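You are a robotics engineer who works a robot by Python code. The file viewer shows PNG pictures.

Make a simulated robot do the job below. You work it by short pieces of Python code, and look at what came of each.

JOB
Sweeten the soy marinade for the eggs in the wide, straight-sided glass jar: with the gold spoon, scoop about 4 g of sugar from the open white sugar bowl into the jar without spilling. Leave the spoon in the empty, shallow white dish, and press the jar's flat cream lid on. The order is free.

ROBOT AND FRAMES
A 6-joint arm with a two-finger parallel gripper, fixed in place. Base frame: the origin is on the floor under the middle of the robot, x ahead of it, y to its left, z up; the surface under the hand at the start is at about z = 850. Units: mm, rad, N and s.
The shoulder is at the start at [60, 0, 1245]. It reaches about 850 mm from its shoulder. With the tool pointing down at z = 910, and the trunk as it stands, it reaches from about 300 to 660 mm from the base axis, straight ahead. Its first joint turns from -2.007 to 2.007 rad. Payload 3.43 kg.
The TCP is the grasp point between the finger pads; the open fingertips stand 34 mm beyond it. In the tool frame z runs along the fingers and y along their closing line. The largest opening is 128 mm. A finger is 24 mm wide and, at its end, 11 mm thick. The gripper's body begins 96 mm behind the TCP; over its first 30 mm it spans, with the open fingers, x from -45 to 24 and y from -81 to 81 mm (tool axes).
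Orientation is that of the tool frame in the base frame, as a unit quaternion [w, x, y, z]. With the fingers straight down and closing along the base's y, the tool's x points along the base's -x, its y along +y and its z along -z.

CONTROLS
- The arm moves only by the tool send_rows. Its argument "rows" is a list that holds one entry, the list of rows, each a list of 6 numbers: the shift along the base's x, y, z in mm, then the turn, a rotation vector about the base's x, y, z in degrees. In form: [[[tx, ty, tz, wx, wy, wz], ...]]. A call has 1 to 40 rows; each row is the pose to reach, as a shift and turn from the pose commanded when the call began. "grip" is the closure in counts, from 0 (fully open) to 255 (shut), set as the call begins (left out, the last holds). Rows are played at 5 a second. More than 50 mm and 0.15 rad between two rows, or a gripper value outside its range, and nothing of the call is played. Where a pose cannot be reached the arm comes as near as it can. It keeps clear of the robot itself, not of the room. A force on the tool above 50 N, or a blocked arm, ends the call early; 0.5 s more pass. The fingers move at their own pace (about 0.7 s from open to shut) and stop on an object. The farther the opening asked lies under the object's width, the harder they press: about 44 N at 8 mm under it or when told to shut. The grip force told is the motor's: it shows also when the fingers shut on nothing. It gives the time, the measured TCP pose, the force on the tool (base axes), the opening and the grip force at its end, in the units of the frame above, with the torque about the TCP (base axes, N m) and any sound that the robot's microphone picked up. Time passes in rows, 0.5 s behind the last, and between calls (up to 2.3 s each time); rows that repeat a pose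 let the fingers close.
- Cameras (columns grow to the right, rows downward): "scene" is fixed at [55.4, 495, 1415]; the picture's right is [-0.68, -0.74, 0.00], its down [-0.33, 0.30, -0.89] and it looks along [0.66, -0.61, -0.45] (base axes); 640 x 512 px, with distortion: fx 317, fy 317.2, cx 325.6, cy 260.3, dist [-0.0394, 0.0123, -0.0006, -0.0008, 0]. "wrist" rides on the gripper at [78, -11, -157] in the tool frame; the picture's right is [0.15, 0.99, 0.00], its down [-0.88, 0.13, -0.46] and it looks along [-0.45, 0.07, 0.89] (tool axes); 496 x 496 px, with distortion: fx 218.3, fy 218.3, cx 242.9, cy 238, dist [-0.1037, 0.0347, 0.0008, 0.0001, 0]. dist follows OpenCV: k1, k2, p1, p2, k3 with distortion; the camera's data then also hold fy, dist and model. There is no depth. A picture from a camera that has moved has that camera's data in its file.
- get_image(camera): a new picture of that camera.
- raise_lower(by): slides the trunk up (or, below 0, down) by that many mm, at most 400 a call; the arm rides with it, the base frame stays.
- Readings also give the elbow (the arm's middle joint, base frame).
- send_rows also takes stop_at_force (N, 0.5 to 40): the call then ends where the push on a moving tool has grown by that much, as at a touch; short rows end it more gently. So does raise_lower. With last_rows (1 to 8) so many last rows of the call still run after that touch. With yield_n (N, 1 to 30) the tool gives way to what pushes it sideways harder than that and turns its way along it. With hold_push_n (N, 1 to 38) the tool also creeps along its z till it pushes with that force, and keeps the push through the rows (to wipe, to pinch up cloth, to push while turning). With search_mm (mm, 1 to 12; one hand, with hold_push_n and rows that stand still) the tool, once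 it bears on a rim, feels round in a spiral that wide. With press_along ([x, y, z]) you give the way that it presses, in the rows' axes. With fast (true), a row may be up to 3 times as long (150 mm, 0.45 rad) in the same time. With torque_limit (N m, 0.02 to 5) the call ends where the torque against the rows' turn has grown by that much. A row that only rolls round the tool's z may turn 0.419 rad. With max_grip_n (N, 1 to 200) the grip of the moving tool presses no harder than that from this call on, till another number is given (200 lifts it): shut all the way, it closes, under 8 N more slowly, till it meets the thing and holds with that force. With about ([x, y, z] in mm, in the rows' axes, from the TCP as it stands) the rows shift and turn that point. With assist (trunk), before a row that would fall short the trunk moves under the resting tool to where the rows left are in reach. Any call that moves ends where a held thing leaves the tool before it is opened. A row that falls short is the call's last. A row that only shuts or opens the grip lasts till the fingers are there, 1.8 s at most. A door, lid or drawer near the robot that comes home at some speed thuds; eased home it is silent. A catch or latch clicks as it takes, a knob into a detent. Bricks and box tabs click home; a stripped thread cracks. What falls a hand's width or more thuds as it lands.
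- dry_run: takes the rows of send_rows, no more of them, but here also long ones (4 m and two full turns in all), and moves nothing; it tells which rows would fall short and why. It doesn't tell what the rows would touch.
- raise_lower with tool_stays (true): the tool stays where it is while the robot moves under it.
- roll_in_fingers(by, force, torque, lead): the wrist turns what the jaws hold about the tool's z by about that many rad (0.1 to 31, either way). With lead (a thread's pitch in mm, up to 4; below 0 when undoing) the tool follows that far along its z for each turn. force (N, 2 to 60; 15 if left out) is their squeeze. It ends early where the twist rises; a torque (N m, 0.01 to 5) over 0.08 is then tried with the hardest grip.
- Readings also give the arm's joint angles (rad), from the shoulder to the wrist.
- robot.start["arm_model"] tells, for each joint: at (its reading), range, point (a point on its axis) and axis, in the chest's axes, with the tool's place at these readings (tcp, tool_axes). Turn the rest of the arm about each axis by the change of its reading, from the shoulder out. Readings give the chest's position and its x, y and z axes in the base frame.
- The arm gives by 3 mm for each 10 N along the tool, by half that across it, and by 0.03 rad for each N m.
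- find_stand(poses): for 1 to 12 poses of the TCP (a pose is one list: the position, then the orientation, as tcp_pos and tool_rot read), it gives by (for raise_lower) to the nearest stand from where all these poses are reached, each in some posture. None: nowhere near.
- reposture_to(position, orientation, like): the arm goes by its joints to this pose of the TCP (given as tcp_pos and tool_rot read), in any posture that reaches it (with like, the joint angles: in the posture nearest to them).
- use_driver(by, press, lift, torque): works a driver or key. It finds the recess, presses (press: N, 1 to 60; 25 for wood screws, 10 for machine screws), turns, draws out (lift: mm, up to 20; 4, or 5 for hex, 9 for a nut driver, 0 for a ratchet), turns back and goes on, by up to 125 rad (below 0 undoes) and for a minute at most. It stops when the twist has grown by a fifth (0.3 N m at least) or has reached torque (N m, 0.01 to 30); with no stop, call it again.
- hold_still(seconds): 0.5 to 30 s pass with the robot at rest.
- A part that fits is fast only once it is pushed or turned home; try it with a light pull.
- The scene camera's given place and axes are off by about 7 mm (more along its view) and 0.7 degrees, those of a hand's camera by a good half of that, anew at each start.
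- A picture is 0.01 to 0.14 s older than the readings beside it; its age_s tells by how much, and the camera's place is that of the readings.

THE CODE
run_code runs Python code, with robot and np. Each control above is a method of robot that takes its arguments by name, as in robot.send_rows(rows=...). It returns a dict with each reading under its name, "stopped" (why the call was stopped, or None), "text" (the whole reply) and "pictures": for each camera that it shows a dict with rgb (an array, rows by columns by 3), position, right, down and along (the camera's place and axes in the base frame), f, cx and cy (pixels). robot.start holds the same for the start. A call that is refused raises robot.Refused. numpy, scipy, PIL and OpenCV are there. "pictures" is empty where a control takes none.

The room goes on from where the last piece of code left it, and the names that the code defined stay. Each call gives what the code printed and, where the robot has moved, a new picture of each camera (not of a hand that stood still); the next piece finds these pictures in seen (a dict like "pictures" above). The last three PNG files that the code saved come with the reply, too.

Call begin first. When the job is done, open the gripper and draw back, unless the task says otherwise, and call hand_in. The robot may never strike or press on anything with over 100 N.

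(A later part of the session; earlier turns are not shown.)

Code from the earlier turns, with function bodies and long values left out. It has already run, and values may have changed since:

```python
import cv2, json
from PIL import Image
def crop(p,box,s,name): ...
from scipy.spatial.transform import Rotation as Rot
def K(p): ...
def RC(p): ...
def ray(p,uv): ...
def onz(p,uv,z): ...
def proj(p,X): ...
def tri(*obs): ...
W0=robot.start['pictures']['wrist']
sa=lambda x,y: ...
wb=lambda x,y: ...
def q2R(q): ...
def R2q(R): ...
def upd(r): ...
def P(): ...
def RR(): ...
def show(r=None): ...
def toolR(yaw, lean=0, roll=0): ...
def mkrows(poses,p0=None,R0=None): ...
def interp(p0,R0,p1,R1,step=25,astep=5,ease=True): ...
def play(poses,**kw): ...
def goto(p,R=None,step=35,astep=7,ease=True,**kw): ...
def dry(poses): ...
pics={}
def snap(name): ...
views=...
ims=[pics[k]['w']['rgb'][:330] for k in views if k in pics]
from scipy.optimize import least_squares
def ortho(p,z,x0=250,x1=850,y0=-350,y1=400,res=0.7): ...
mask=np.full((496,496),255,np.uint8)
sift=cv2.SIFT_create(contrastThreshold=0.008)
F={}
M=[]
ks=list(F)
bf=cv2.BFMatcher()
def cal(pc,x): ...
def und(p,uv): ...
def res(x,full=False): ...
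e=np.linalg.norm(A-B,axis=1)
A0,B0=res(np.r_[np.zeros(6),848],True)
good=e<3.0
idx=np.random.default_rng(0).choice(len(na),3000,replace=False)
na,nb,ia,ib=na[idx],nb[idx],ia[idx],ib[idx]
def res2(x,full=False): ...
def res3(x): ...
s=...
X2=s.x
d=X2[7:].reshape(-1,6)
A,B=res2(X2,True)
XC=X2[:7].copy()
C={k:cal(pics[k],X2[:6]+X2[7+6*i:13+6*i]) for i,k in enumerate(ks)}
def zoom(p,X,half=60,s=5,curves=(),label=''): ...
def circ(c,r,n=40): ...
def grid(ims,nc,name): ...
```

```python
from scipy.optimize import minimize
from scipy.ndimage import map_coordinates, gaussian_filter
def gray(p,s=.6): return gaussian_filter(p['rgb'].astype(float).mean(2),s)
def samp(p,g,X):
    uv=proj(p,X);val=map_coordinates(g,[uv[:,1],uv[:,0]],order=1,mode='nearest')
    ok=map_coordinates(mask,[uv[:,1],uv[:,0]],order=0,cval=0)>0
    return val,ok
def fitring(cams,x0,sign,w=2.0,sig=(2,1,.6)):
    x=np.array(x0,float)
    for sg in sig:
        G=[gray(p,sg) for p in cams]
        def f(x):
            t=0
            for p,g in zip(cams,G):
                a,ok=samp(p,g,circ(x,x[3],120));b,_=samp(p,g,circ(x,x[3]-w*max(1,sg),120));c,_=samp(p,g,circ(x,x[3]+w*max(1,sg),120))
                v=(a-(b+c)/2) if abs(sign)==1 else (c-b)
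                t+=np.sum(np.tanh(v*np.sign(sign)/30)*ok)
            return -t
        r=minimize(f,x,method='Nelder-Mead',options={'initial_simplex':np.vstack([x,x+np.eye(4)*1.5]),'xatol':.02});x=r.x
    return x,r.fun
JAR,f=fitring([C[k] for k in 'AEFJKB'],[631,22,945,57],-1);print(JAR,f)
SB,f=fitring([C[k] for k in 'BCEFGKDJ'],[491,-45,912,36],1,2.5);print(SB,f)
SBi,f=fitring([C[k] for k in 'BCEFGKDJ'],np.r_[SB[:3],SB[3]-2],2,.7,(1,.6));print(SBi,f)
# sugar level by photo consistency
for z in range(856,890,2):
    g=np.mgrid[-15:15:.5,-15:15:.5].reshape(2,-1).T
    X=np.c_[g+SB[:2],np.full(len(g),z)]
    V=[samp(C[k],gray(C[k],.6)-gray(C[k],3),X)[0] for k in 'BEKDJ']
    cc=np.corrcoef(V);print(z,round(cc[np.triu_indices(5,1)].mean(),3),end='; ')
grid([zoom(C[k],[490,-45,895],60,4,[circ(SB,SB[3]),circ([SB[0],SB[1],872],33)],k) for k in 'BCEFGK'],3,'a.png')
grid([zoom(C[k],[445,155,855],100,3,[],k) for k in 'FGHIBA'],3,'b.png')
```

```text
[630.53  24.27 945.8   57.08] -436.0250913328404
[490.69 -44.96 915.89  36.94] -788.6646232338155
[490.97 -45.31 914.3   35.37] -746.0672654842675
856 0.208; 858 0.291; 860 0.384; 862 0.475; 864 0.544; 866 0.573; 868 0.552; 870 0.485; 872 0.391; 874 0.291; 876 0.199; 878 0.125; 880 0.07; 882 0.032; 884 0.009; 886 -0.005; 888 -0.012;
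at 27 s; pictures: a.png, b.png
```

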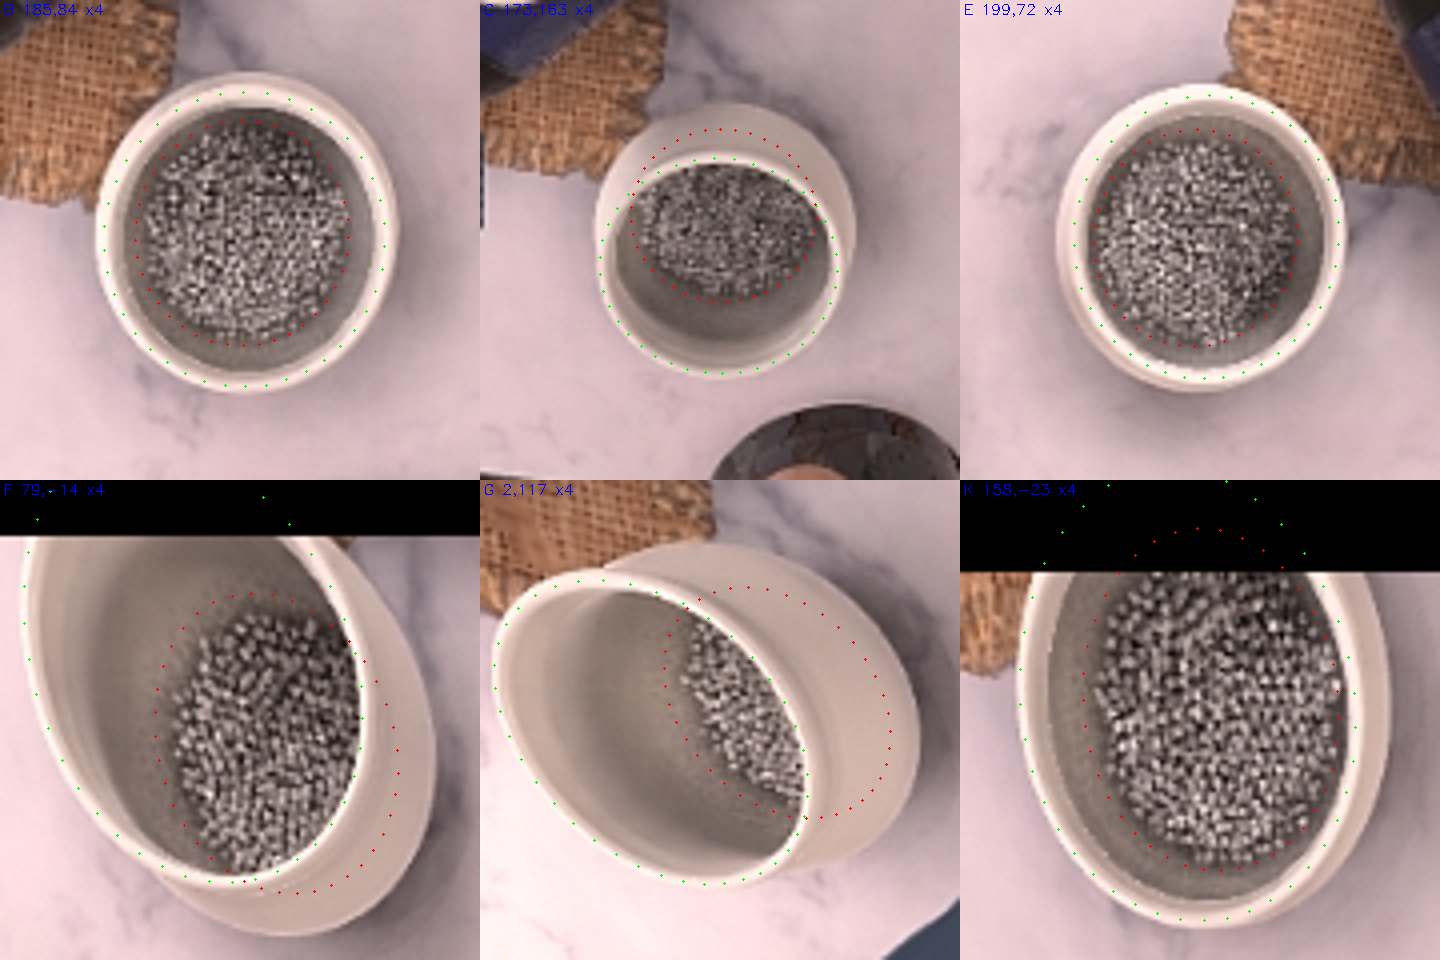

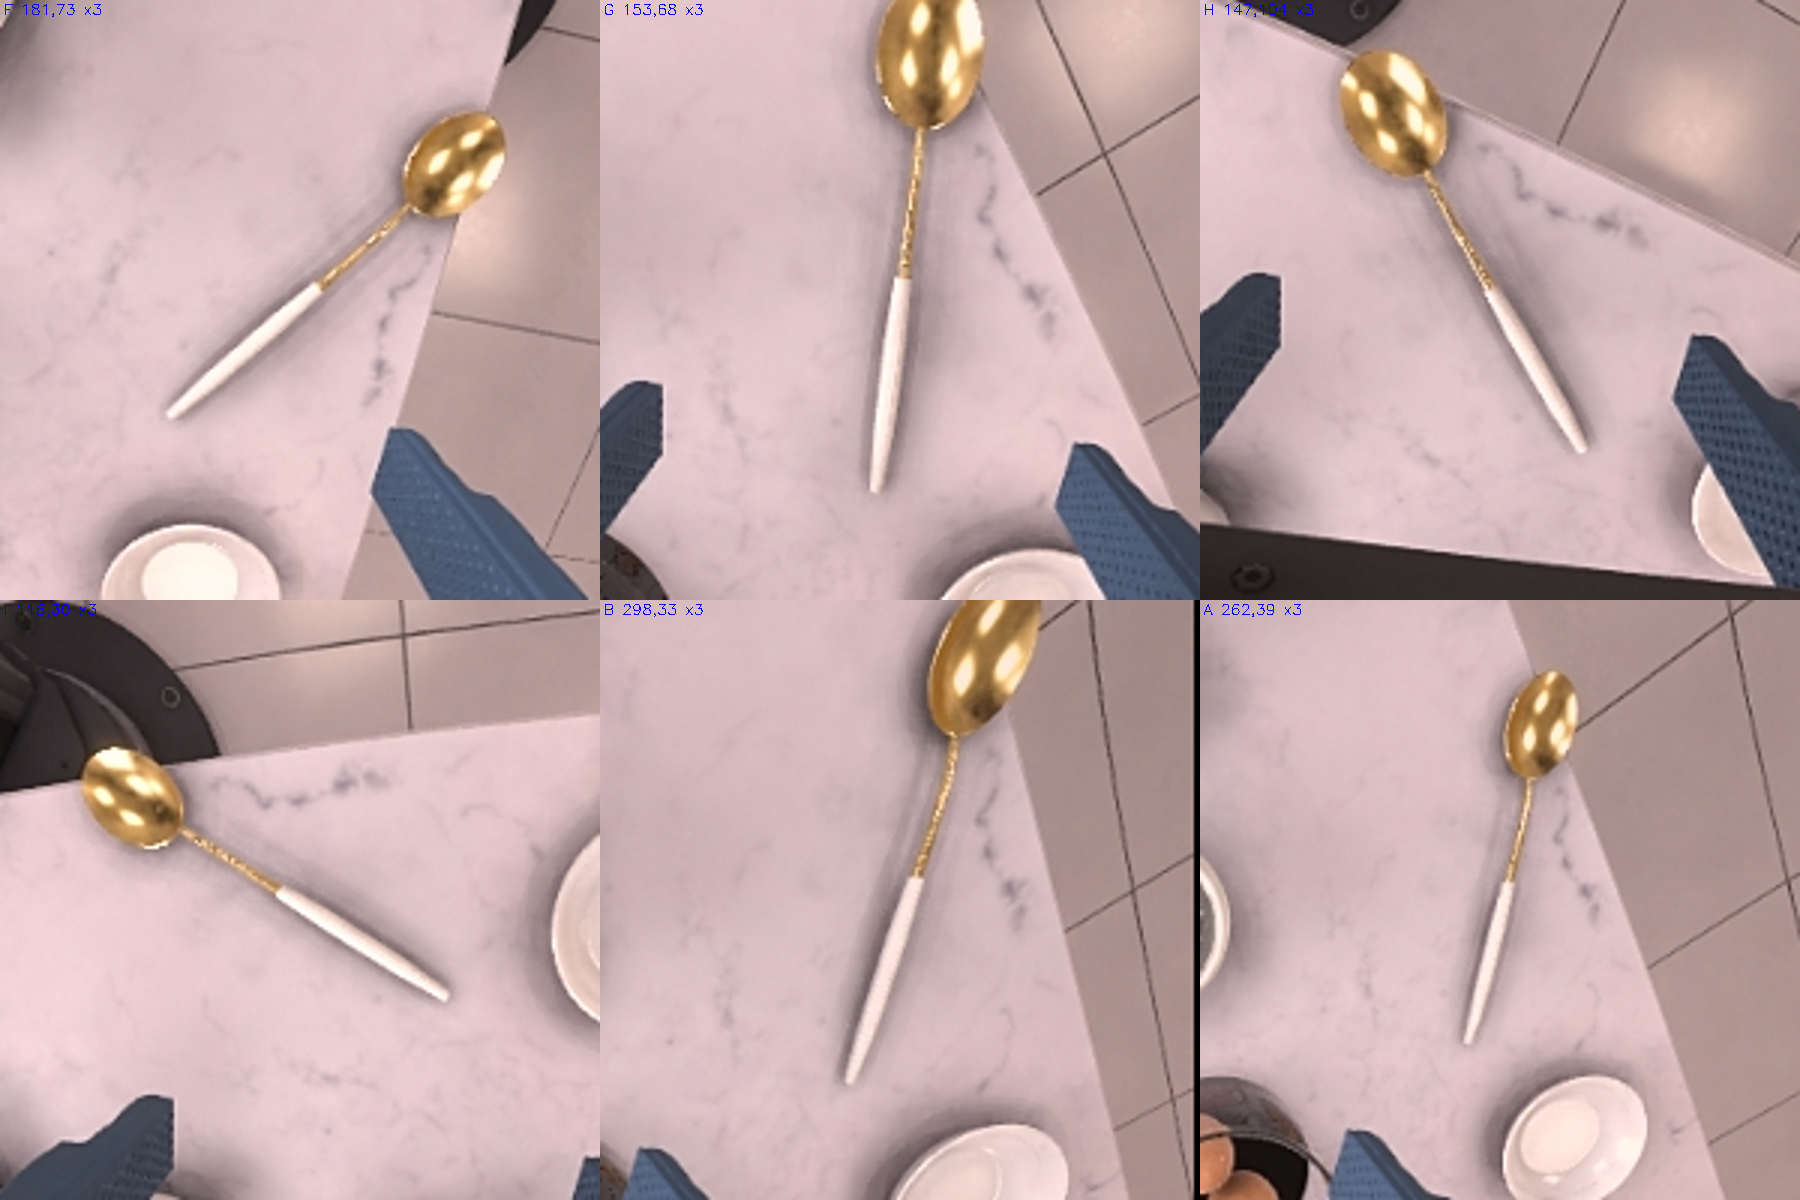

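```python
org={'F':(181,73,0,0),'G':(153,68,600,0),'H':(147,104,1200,0),'I':None,'B':(298,33,600,600),'A':(262,39,1200,600)}
c=np.round(proj(C['I'],[445,155,855])[0]).astype(int)-100;org['I']=(c[0],c[1],0,600)
def pz(k,x,y): o=org[k];return (C[k],(o[0]+(x-o[2]+.5)/3-.5,o[1]+(y-o[3]+.5)/3-.5))
END=tri(pz('F',168,417),pz('G',875,492),pz('H',1584,452),pz('I',448,998),pz('B',848,1084),pz('A',1467,1044));print(END)
JUN=tri(pz('F',320,287),pz('G',904,278),pz('H',1490,288),pz('I',279,890),pz('B',917,877),pz('A',1509,881));print(JUN)
NECK=tri(pz('F',412,207),pz('G',920,128),pz('H',1427,172),pz('I',180,828),pz('B',955,735),pz('A',1531,778));print(NECK)
# spoon bowl outline
def goldmask(p):
    h=cv2.cvtColor(p['rgb'],cv2.COLOR_RGB2HSV).astype(float);r=p['rgb'].astype(float)
    return gaussian_filter((r[...,1]-r[...,2])/(r.mean(2)+20),.5)
def ell(x,n=80,d=0):
    t=np.linspace(0,2*np.pi,n,endpoint=False)
    R=Rot.from_euler('ZYX',[x[5],x[6],x[7]],degrees=True).as_matrix()
    return x[:3]+(R@np.array([(x[3]+d)*np.cos(t),(x[4]+d)*np.sin(t)*(1+x[8]*.01*np.cos(t)),0*t])).T
cams=[C[k] for k in 'FGHIBAC'];G=[goldmask(p) for p in cams]
def f(x):
    t=0
    for p,g in zip(cams,G):
        a,ok=samp(p,g,ell(x,d=-1));b,_=samp(p,g,ell(x,d=1));t+=np.sum(np.tanh((a-b)*4)*ok)
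    return -t
x=np.array([360,146,858,26,18,187,0,0,0.])
for i in range(3):
    r=minimize(f,x,method='Nelder-Mead',options={'initial_simplex':np.vstack([x,x+np.eye(9)*2]),'maxfev':3000});x=r.x
SPB=x;print(SPB,r.fun)
grid([zoom(C[k],SPB[:3],40,6,[ell(SPB,40)],k) for k in 'FGHIBC'],3,'a.png')
DISH,f_=fitring([C[k] for k in 'AIKFB'],[578,254,868,45],-2,1.5);print(DISH,f_)
LID,f_=fitring([C[k] for k in 'ADKEJ'],[742,-112,862,58],-2,1.5);print(LID,f_)
grid([zoom(C[k],DISH[:3],60,4,[circ(DISH,DISH[3])],k) for k in 'IKB']+[zoom(C[k],LID[:3],80,3,[circ(LID,LID[3])],k) for k in 'ADE'],3,'b.png')
```

```text
(array([528.19, 163.98, 855.96]), [0.2, 0.0, 0.3, 0.2, 0.2, 0.0])
(array([435.22, 153.05, 862.77]), [0.4, 0.5, 0.4, 0.1, 0.2, 0.5])
(array([384.41, 147.17, 860.32]), [1.0, 0.6, 0.4, 0.4, 0.7, 0.4])
[360.63 144.47 859.9   23.46  18.08 185.25   0.33   1.97   1.05] -309.61459311266987
[576.96 248.31 875.82  47.84] -514.9152954361301
[ 748.07 -112.99  865.15   61.42] -354.7647164955131
at 27 s; pictures: a.png, b.png
```

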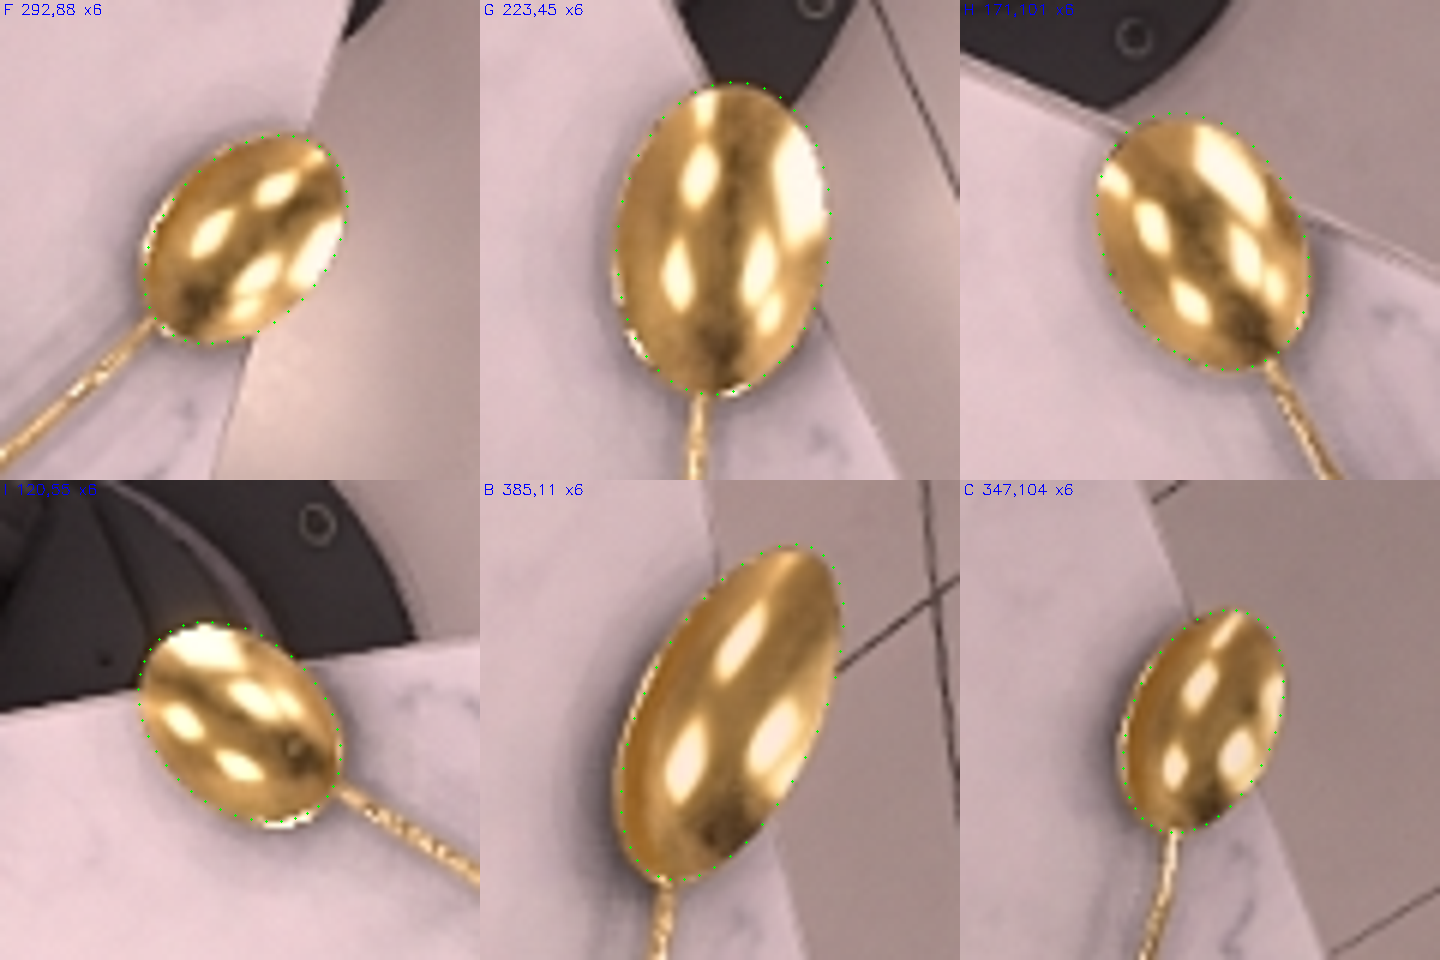

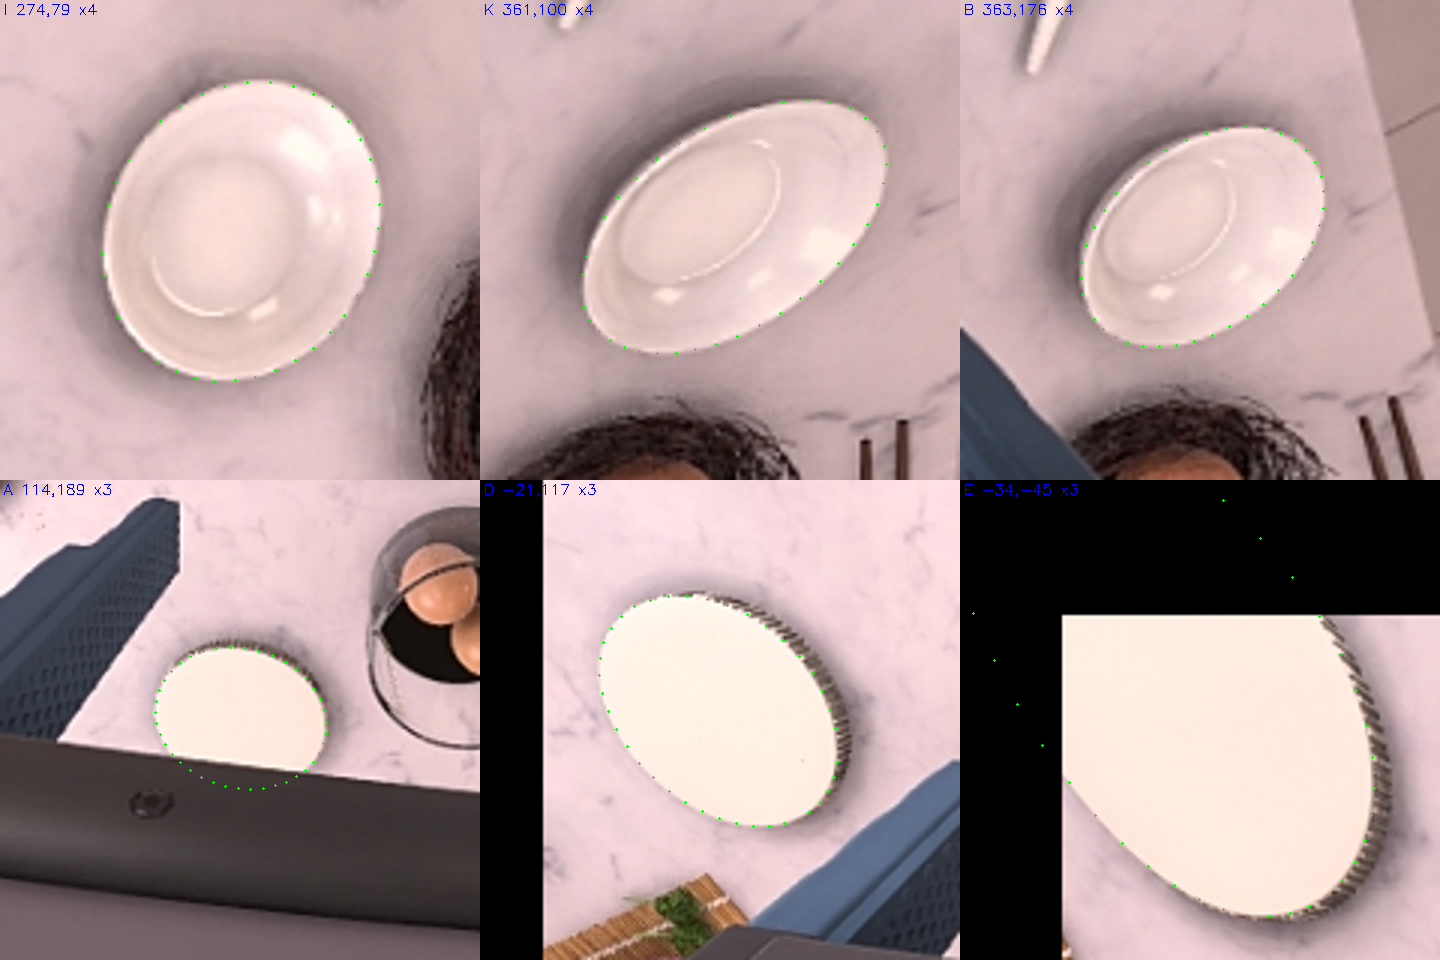

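```python
goto([500,100,1040],toolR(185))
for t in (2,10,30,30):
    r=upd(robot.hold_still(seconds=t));print(r['text'][:330].replace('\n',' | '));print(r['force'],r['torque'])
print(r.keys())
```

```text
time: 30.6 | tcp_pos: [500.3, 100.0, 1039.7] | tool_rot: [0.001, -0.045, 0.999, -0.002] | force: [0.4, -0.4, 0.2] | mean force: [0.21, 0.07, -0.14] | torque: [-0.02, 0.04, 0.01] | finger_gap: 127.9 | grasp_force: 0.1 | joint angles: [-0.223, 0.62, 0.0, 1.677, -0.005, 0.843, 0.138] | elbow: [257.4, 44.7, 1464.4] | trunk travel left (down, up): [-925
[0.4, -0.4, 0.2] [-0.02, 0.04, 0.01]
time: 40.6 | tcp_pos: [500.3, 100.0, 1039.7] | tool_rot: [0.001, -0.045, 0.999, -0.002] | force: [0.5, -0.2, 0.5] | mean force: [-0.07, 0.12, -0.04] | torque: [-0.01, -0.03, 0.0] | finger_gap: 127.9 | grasp_force: 0.2 | joint angles: [-0.223, 0.62, 0.0, 1.677, -0.005, 0.843, 0.138] | elbow: [257.4, 44.7, 1464.4] | trunk travel left (down, up): [-92
[0.5, -0.2, 0.5] [-0.01, -0.03, 0.0]
time: 70.6 | tcp_pos: [500.3, 100.0, 1039.7] | tool_rot: [0.001, -0.045, 0.999, -0.002] | force: [0.4, 0.2, 0.1] | mean force: [-0.03, 0.05, 0.0] | torque: [0.04, 0.0, 0.02] | finger_gap: 127.9 | grasp_force: 0.1 | joint angles: [-0.223, 0.62, 0.0, 1.677, -0.005, 0.843, 0.138] | elbow: [257.4, 44.7, 1464.4] | trunk travel left (down, up): [-925.0, 
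[0.4, 0.2, 0.1] [0.04, 0.0, 0.02]
time: 100.6 | tcp_pos: [500.3, 100.0, 1039.7] | tool_rot: [0.001, -0.045, 0.999, -0.002] | force: [-0.7, -0.1, 0.1] | mean force: [-0.03, 0.04, 0.03] | torque: [0.03, 0.01, -0.04] | finger_gap: 127.9 | grasp_force: 0.1 | joint angles: [-0.223, 0.62, 0.0, 1.677, -0.005, 0.843, 0.138] | elbow: [257.4, 44.7, 1464.4] | trunk travel left (down, up): [-9
[-0.7, -0.1, 0.1] [0.03, 0.01, -0.04]
dict_keys(['stopped', 'text', 'time', 'tcp_pos', 'tool_rot', 'force', 'mean force', 'torque', 'finger_gap', 'grasp_force', 'joint angles', 'elbow', 'trunk travel left (down, up)', 'chest position', 'chest axes', 'pictures'])
at 101 s; pictures: scene, wrist
```

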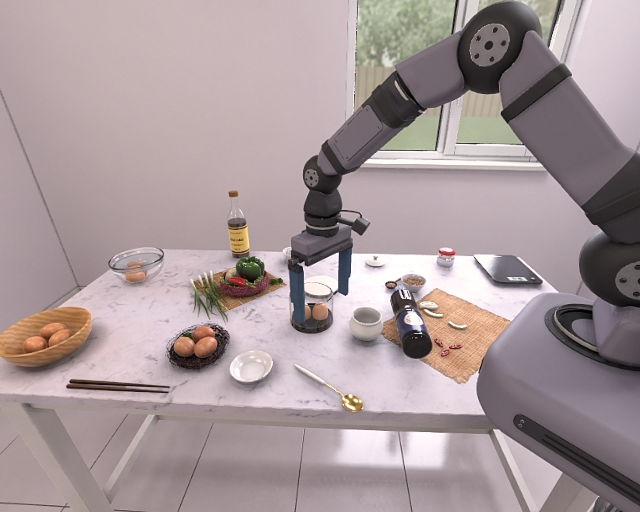

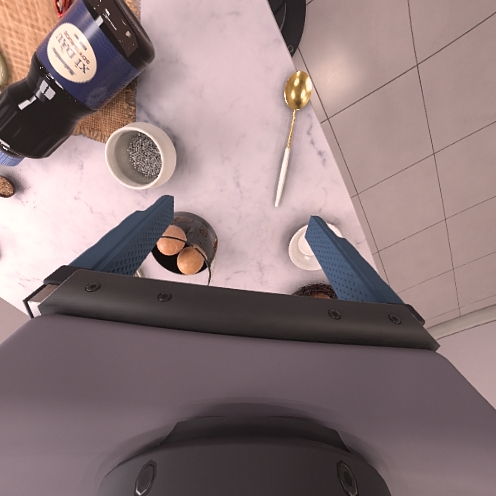

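```python
def snapc(k):
    upd(robot.hold_still(seconds=0.5));snap(k);C[k]=cal(pics[k],XC);return C[k]
goto([450,120,1030],toolR(90,0))
dry([(np.array([440,130,950.]),toolR(90,-55))])
goto([440,130,950],toolR(90,-55));show();snapc('L')
Image.fromarray(C['L']['rgb'][:300][::-1,::-1]).resize((1488,900),Image.BICUBIC).save('a.png')
goto([450,100,1030],toolR(90,0))
goto([470,80,1030],toolR(179,0))
goto([475,75,1000],toolR(270,0))
goto([475,75,915],toolR(270,0));show();snapc('M')
Image.fromarray(zoom(C['M'],[491,-45,866],70,8)).save('b.png')
```

```text
every row is in reach
{'stopped': None, 'time': 108.1, 'tcp_pos': [438.7, 129.3, 949.8], 'force': [-0.5, -0.2, 0.3], 'torque': [-0.02, -0.03, 0.01], 'finger_gap': 127.9, 'grasp_force': 0.0, 'joint angles': [-0.726, 1.236, 0.0, 1.241, -0.667, 1.459, 2.665], 'chest position': [0.5, 0.1, 1245.2]}
{'stopped': None, 'time': 121.1, 'tcp_pos': [474.3, 74.7, 916.0], 'force': [0.1, 0.3, 1.2], 'torque': [0.02, 0.03, -0.01], 'finger_gap': 127.9, 'grasp_force': 0.0, 'joint angles': [-0.182, 0.846, 0.0, 1.798, -0.007, 0.497, -1.379], 'chest position': [0.5, 0.0, 1245.2]}
at 122 s; pictures: scene, wrist, a.png, b.png
```

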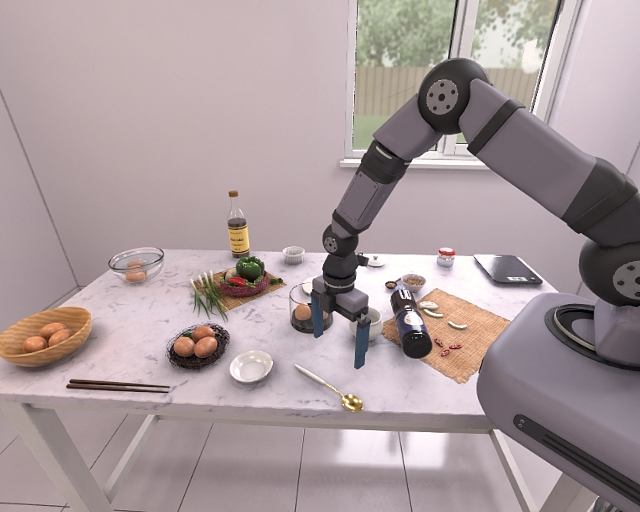

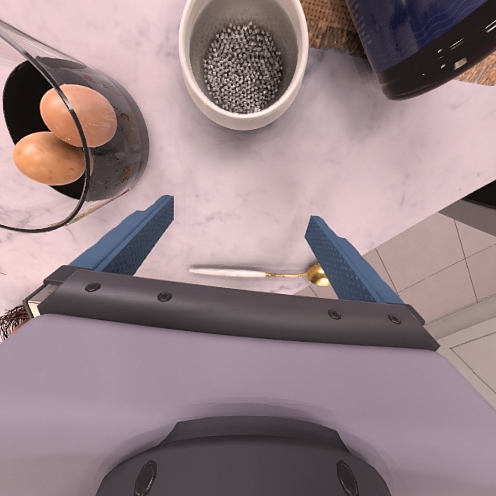

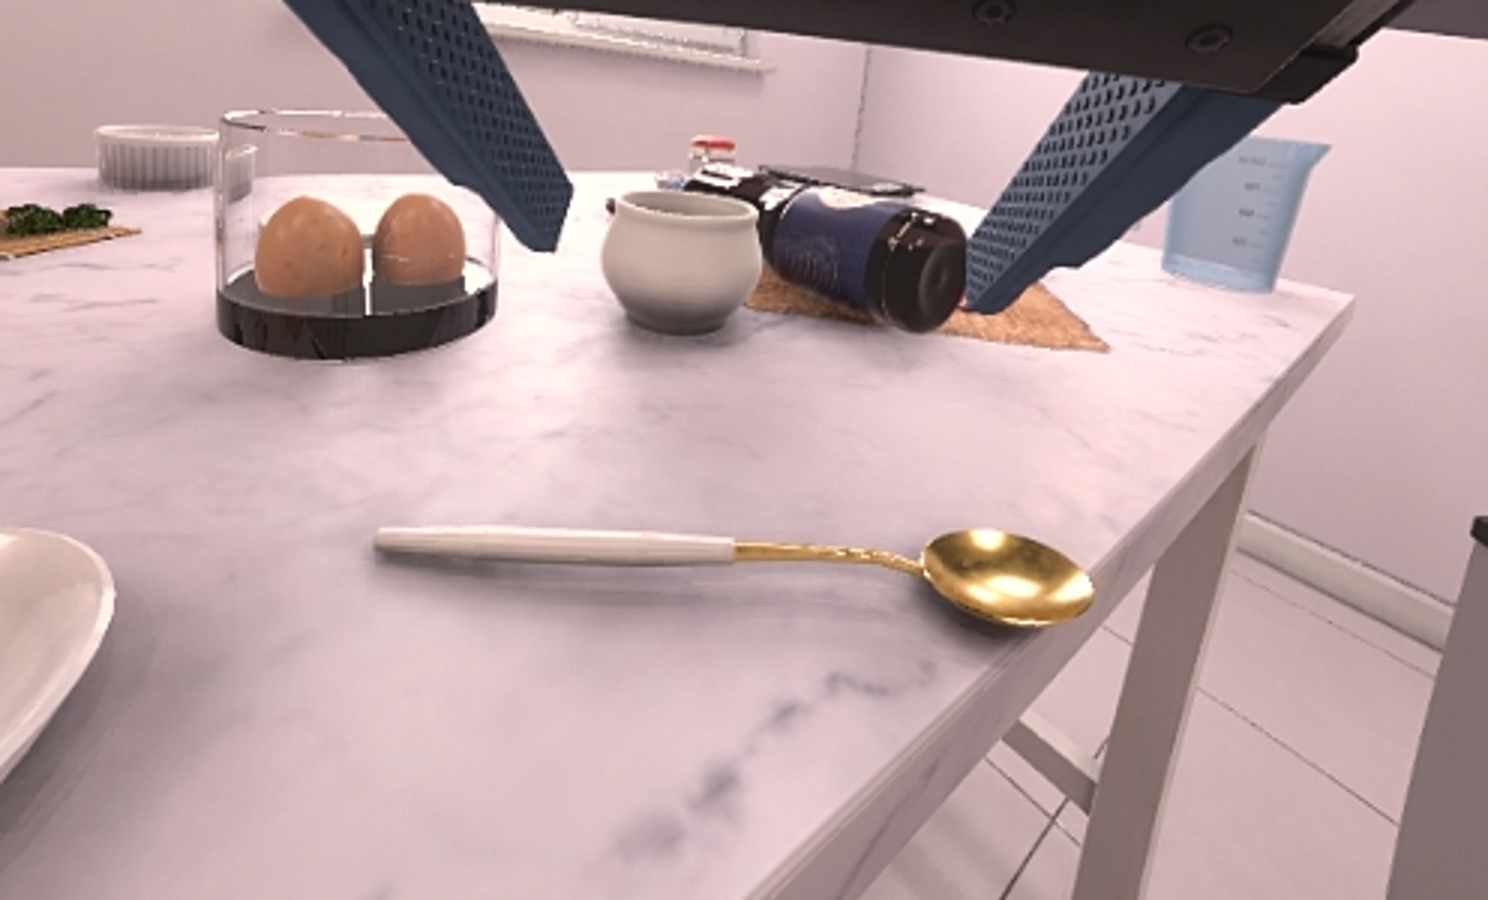

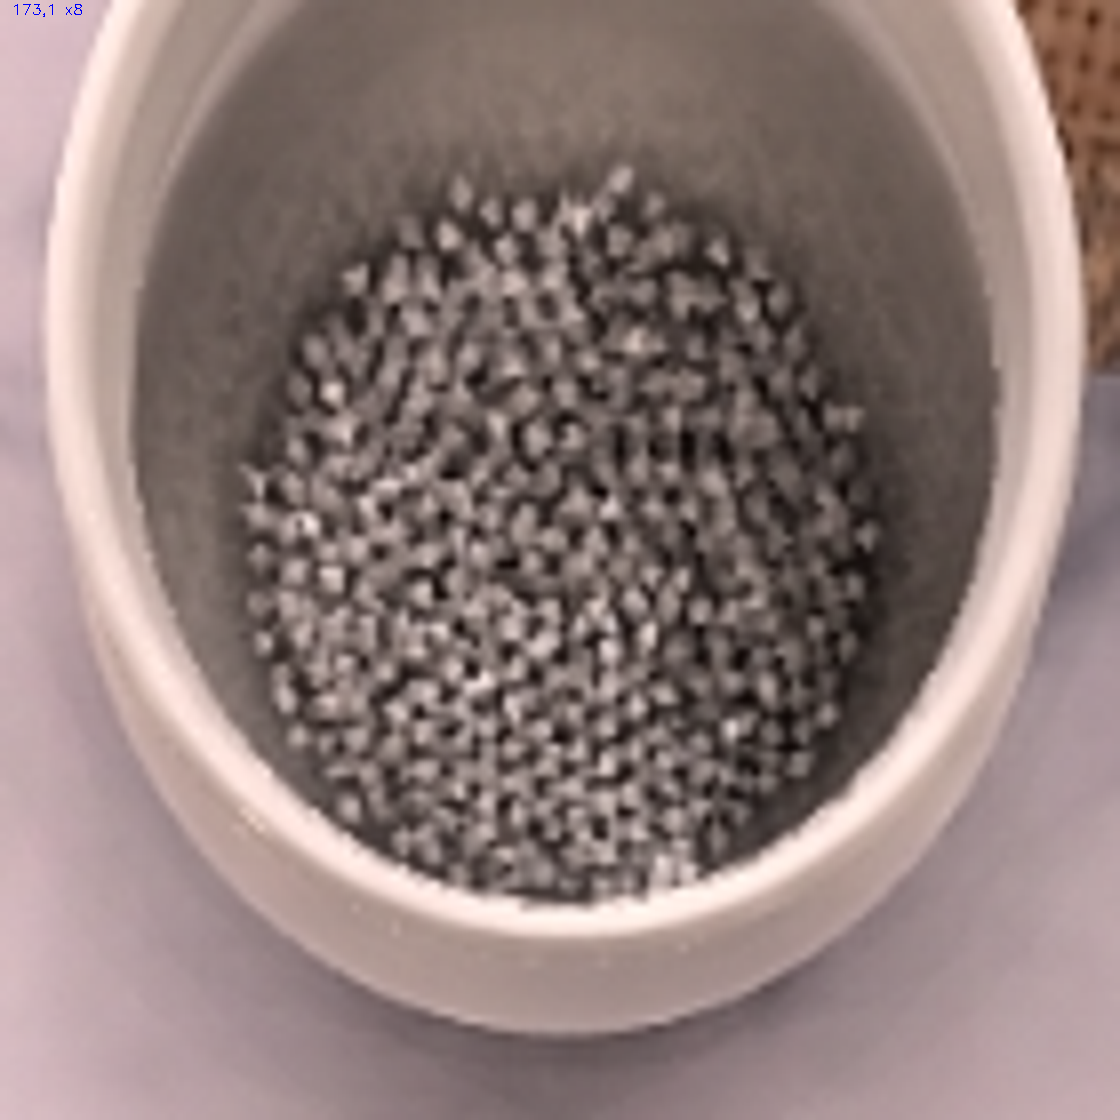

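```python
def planeimg(p,O,ex,ey,xr,yr,s,gridstep=10):
    xs=np.arange(xr[0],xr[1],1/s);ys=np.arange(yr[1],yr[0],-1/s)
    X,Y=np.meshgrid(xs,ys);pts=np.array(O)+X.reshape(-1,1)*np.array(ex)+Y.reshape(-1,1)*np.array(ey)
    Xc=(pts-p['position'])@RC(p)
    x=Xc[:,0]/Xc[:,2];y=Xc[:,1]/Xc[:,2];r2=x*x+y*y
    k1,k2,p1,p2,k3=p['dist'];f=1+k1*r2+k2*r2*r2
    u=(x*f+2*p1*x*y+p2*(r2+2*x*x))*p['f']+p['cx'];v=(y*f+p1*(r2+2*y*y)+2*p2*x*y)*p['fy']+p['cy']
    im=cv2.remap(p['rgb'],u.reshape(X.shape).astype('f4'),v.reshape(X.shape).astype('f4'),cv2.INTER_CUBIC)
    if gridstep:
        for gx in range(int(np.ceil(xr[0]/gridstep))*gridstep,int(xr[1]),gridstep):
            cv2.putText(im,str(gx),(int((gx-xr[0])*s)-8,im.shape[0]-3),0,.38,(0,0,255),1)
            for gy in range(int(np.ceil(yr[0]/gridstep))*gridstep,int(yr[1]),gridstep):
                cv2.circle(im,(int((gx-xr[0])*s),int((yr[1]-gy)*s)),1,(0,200,0),-1)
        for gy in range(int(np.ceil(yr[0]/gridstep))*gridstep,int(yr[1]),gridstep): cv2.putText(im,str(gy),(1,int((yr[1]-gy)*s)+4),0,.38,(0,0,255),1)
    return im
dS=(NECK[0]-END[0]);dS[2]=0;dS/=np.linalg.norm(dS);print(np.degrees(np.arctan2(dS[1],dS[0])))
O=np.r_[SPB[:2],0]
a=planeimg(C['L'],O,dS,[0,0,1],(-180,35),(835,885),7)
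b=planeimg(C['M'],O,dS,[0,0,1],(-180,35),(835,885),7)
c=planeimg(C['G'],np.r_[SPB[:2],860],dS,np.cross([0,0,1],dS),(-180,35),(-25,25),7)
Image.fromarray(np.vstack([a,b,c])).save('a.png')
v=np.r_[SB[:2]-C['L']['position'][:2],0];v/=np.linalg.norm(v)
Image.fromarray(planeimg(C['L'],np.r_[SB[:2],0],np.cross(v,[0,0,1]),[0,0,1],(-60,60),(830,935),8)).save('b.png')
LED,f_=fitring([C[k] for k in 'MBKE'],[491,-45,909,32],2,.7,(1,.6));print(LED,f_)
grid([zoom(C[k],[491,-45,900],75,4,[circ(LED,LED[3]),circ(SB,SB[3])],k) for k in 'MBKF'],2,'c.png')
```

```text
-173.33110806303193
[491.12 -45.41 915.8   35.17] -363.20923220444286
at 122 s; pictures: a.png, b.png, c.png
```

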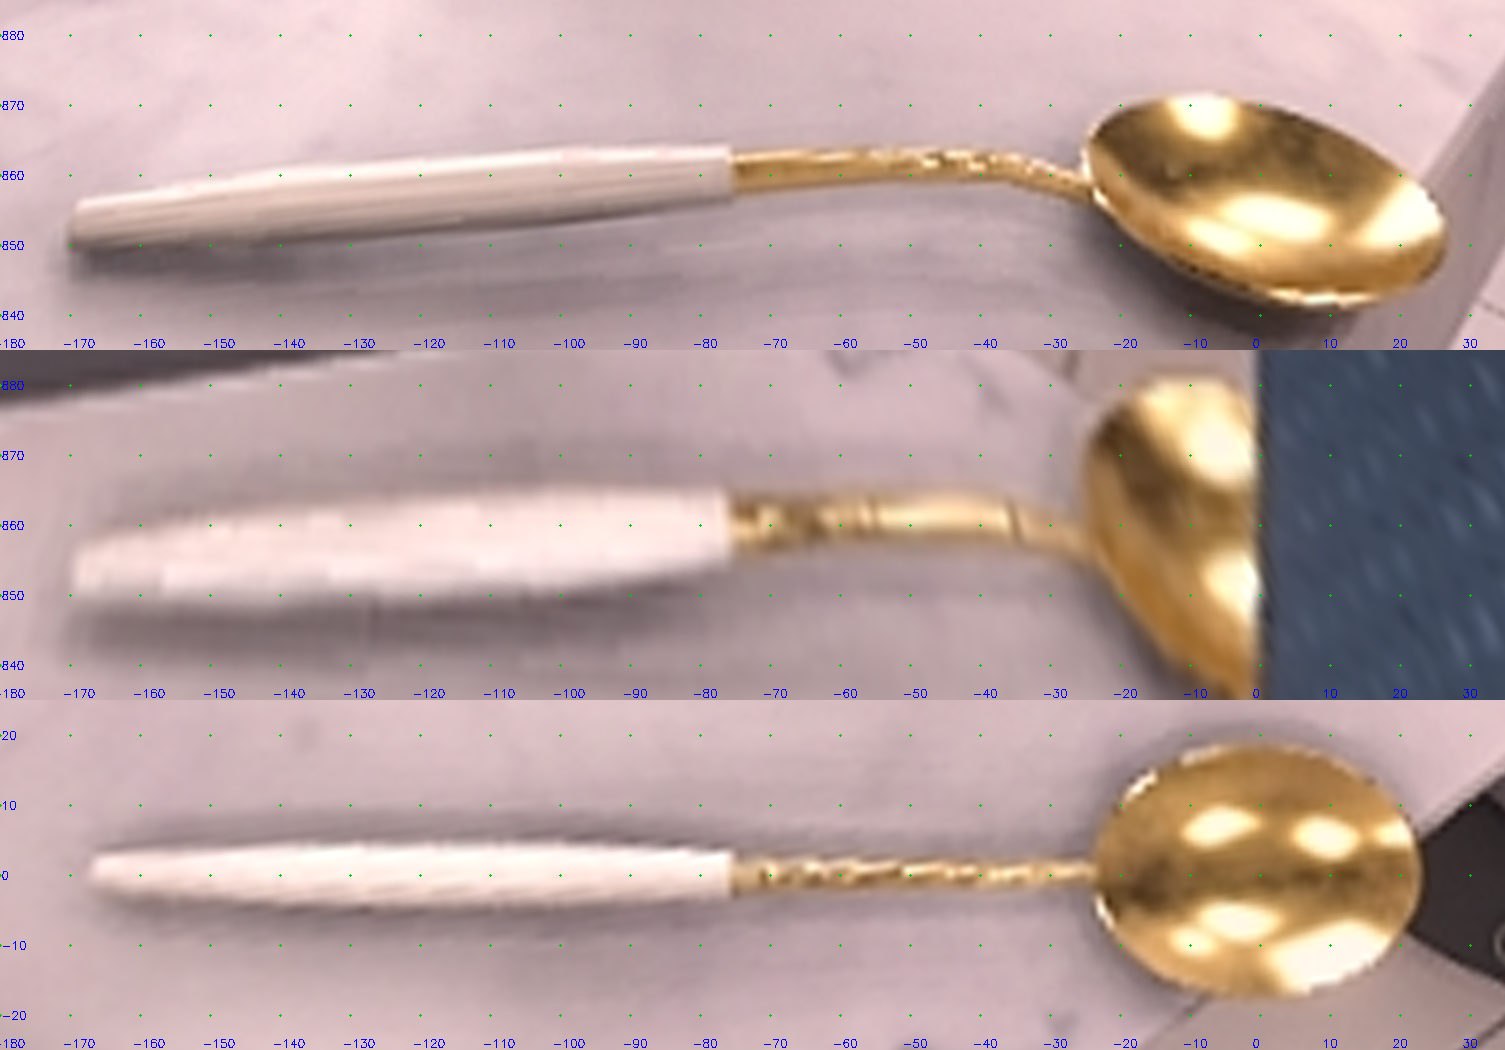

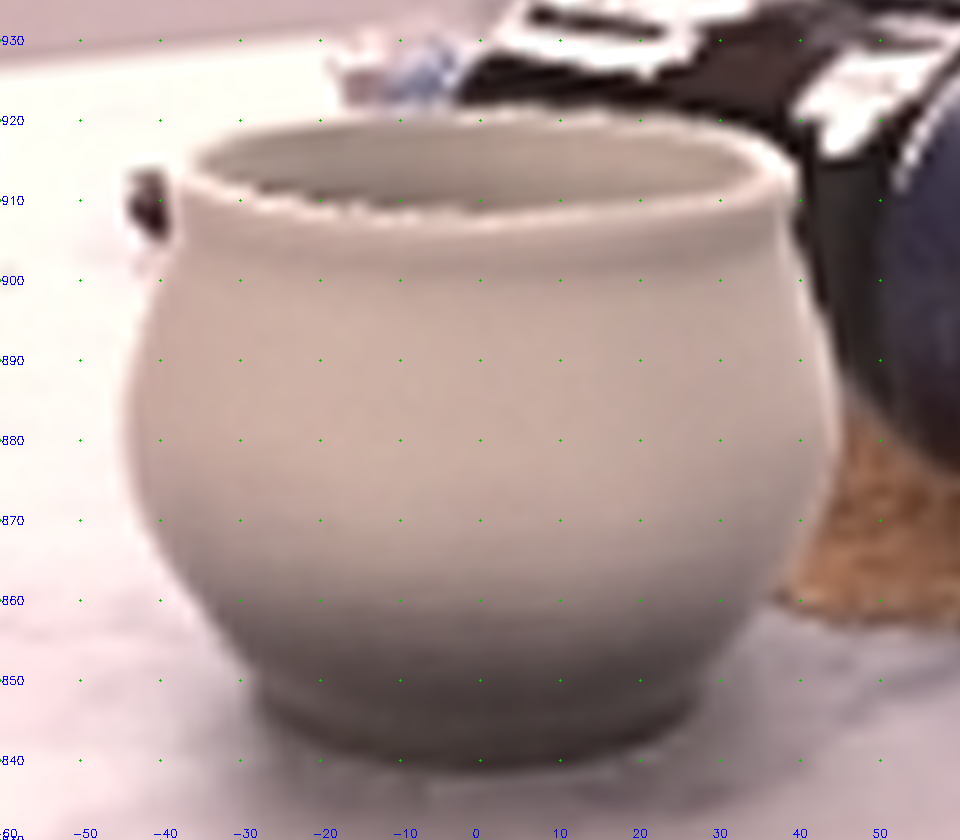

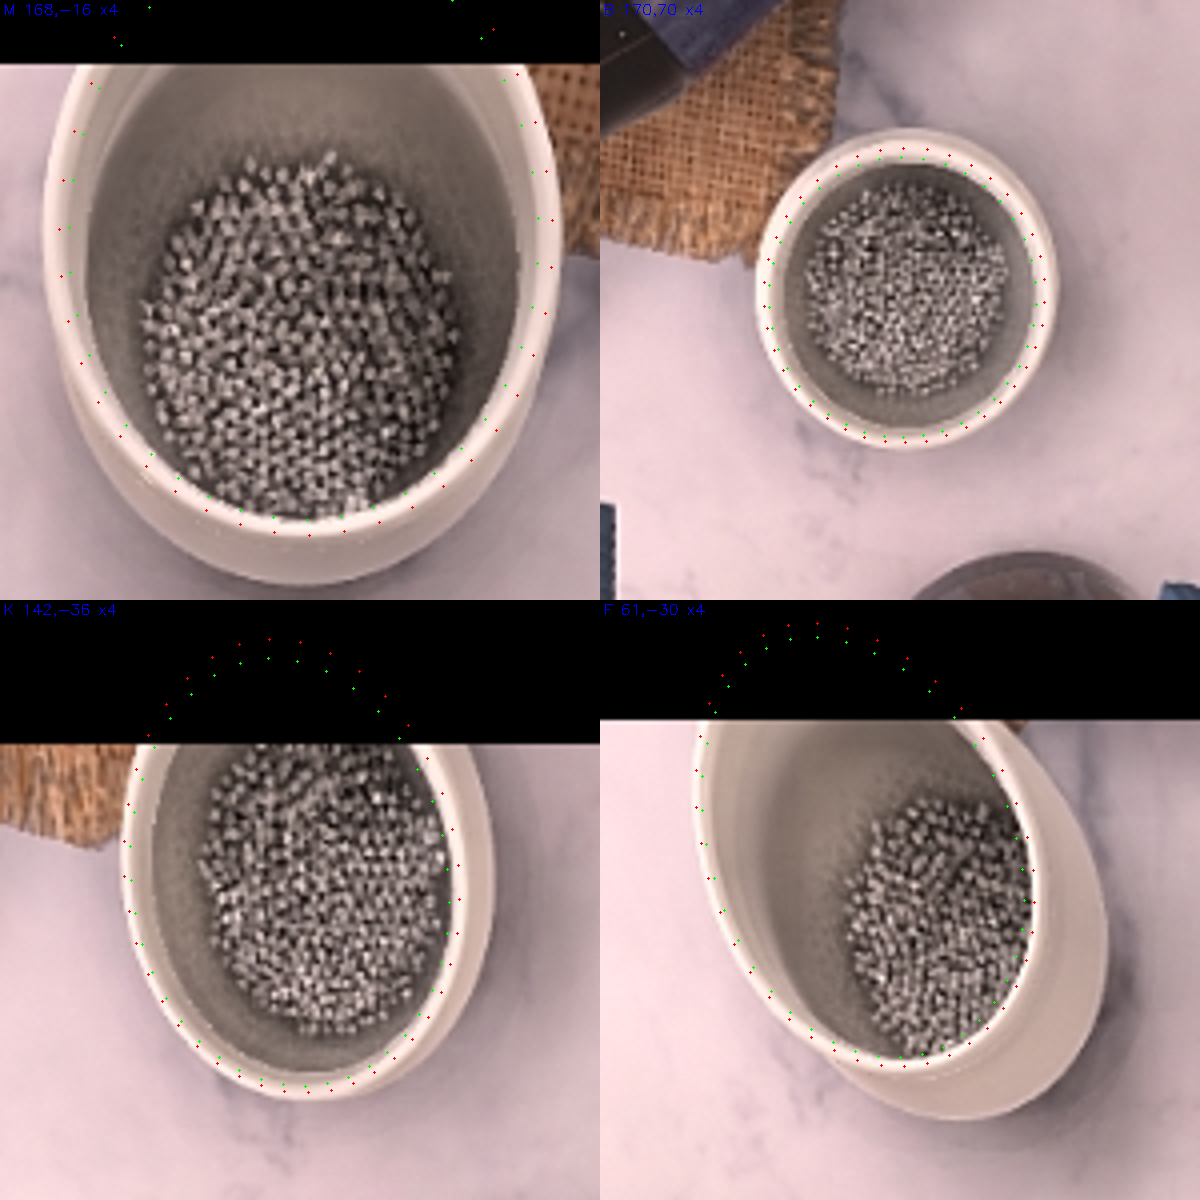

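```python
HS=186.67;LEAN=20
Rg=toolR(HS,LEAN)
Gp=np.r_[SPB[:2],0]-120*dS+np.cross([0,0,1],dS)*0.3;Gp[2]=857
# TCP so that the pad point (x=-1,z=29.5) is on the handle axis
Tg=Gp-Rg@np.array([-1,0,29.5]);print(Gp,Tg,'corner z',(Tg+Rg@np.array([-12,0,34]))[2])
goto([475,90,990],toolR(270,0))
dry([(Tg+[0,0,90],Rg),(Tg+[0,0,30],Rg),(Tg,Rg)])
goto(Tg+[0,0,90],Rg,grip=185)
goto(Tg+[0,0,25],Rg,step=20);show();snapc('N')
ax=np.array([np.r_[SPB[:2],0]+s*dS+[0,0,h] for s,h in [(-170,853),(-120,857),(-76,860.5),(-24,858.5)]])
Image.fromarray(zoom(C['N'],Gp+dS*45,130,4,[ax,ell(SPB,30)])).save('a.png')
```

```text
[479.85 158.11 857.  ] [488.94 159.17 885.06] corner z 849.0091616298811
every row is in reach
{'stopped': None, 'time': 128.6, 'tcp_pos': [488.8, 160.6, 909.8], 'force': [-0.6, 0.5, -0.4], 'torque': [-0.02, 0.0, 0.0], 'finger_gap': 34.8, 'grasp_force': 0.0, 'joint angles': [-0.321, 1.21, 0.0, 1.077, 0.073, 1.201, 0.168], 'chest position': [0.4, 0.0, 1245.2]}
at 129 s; pictures: scene, wrist, a.png
```

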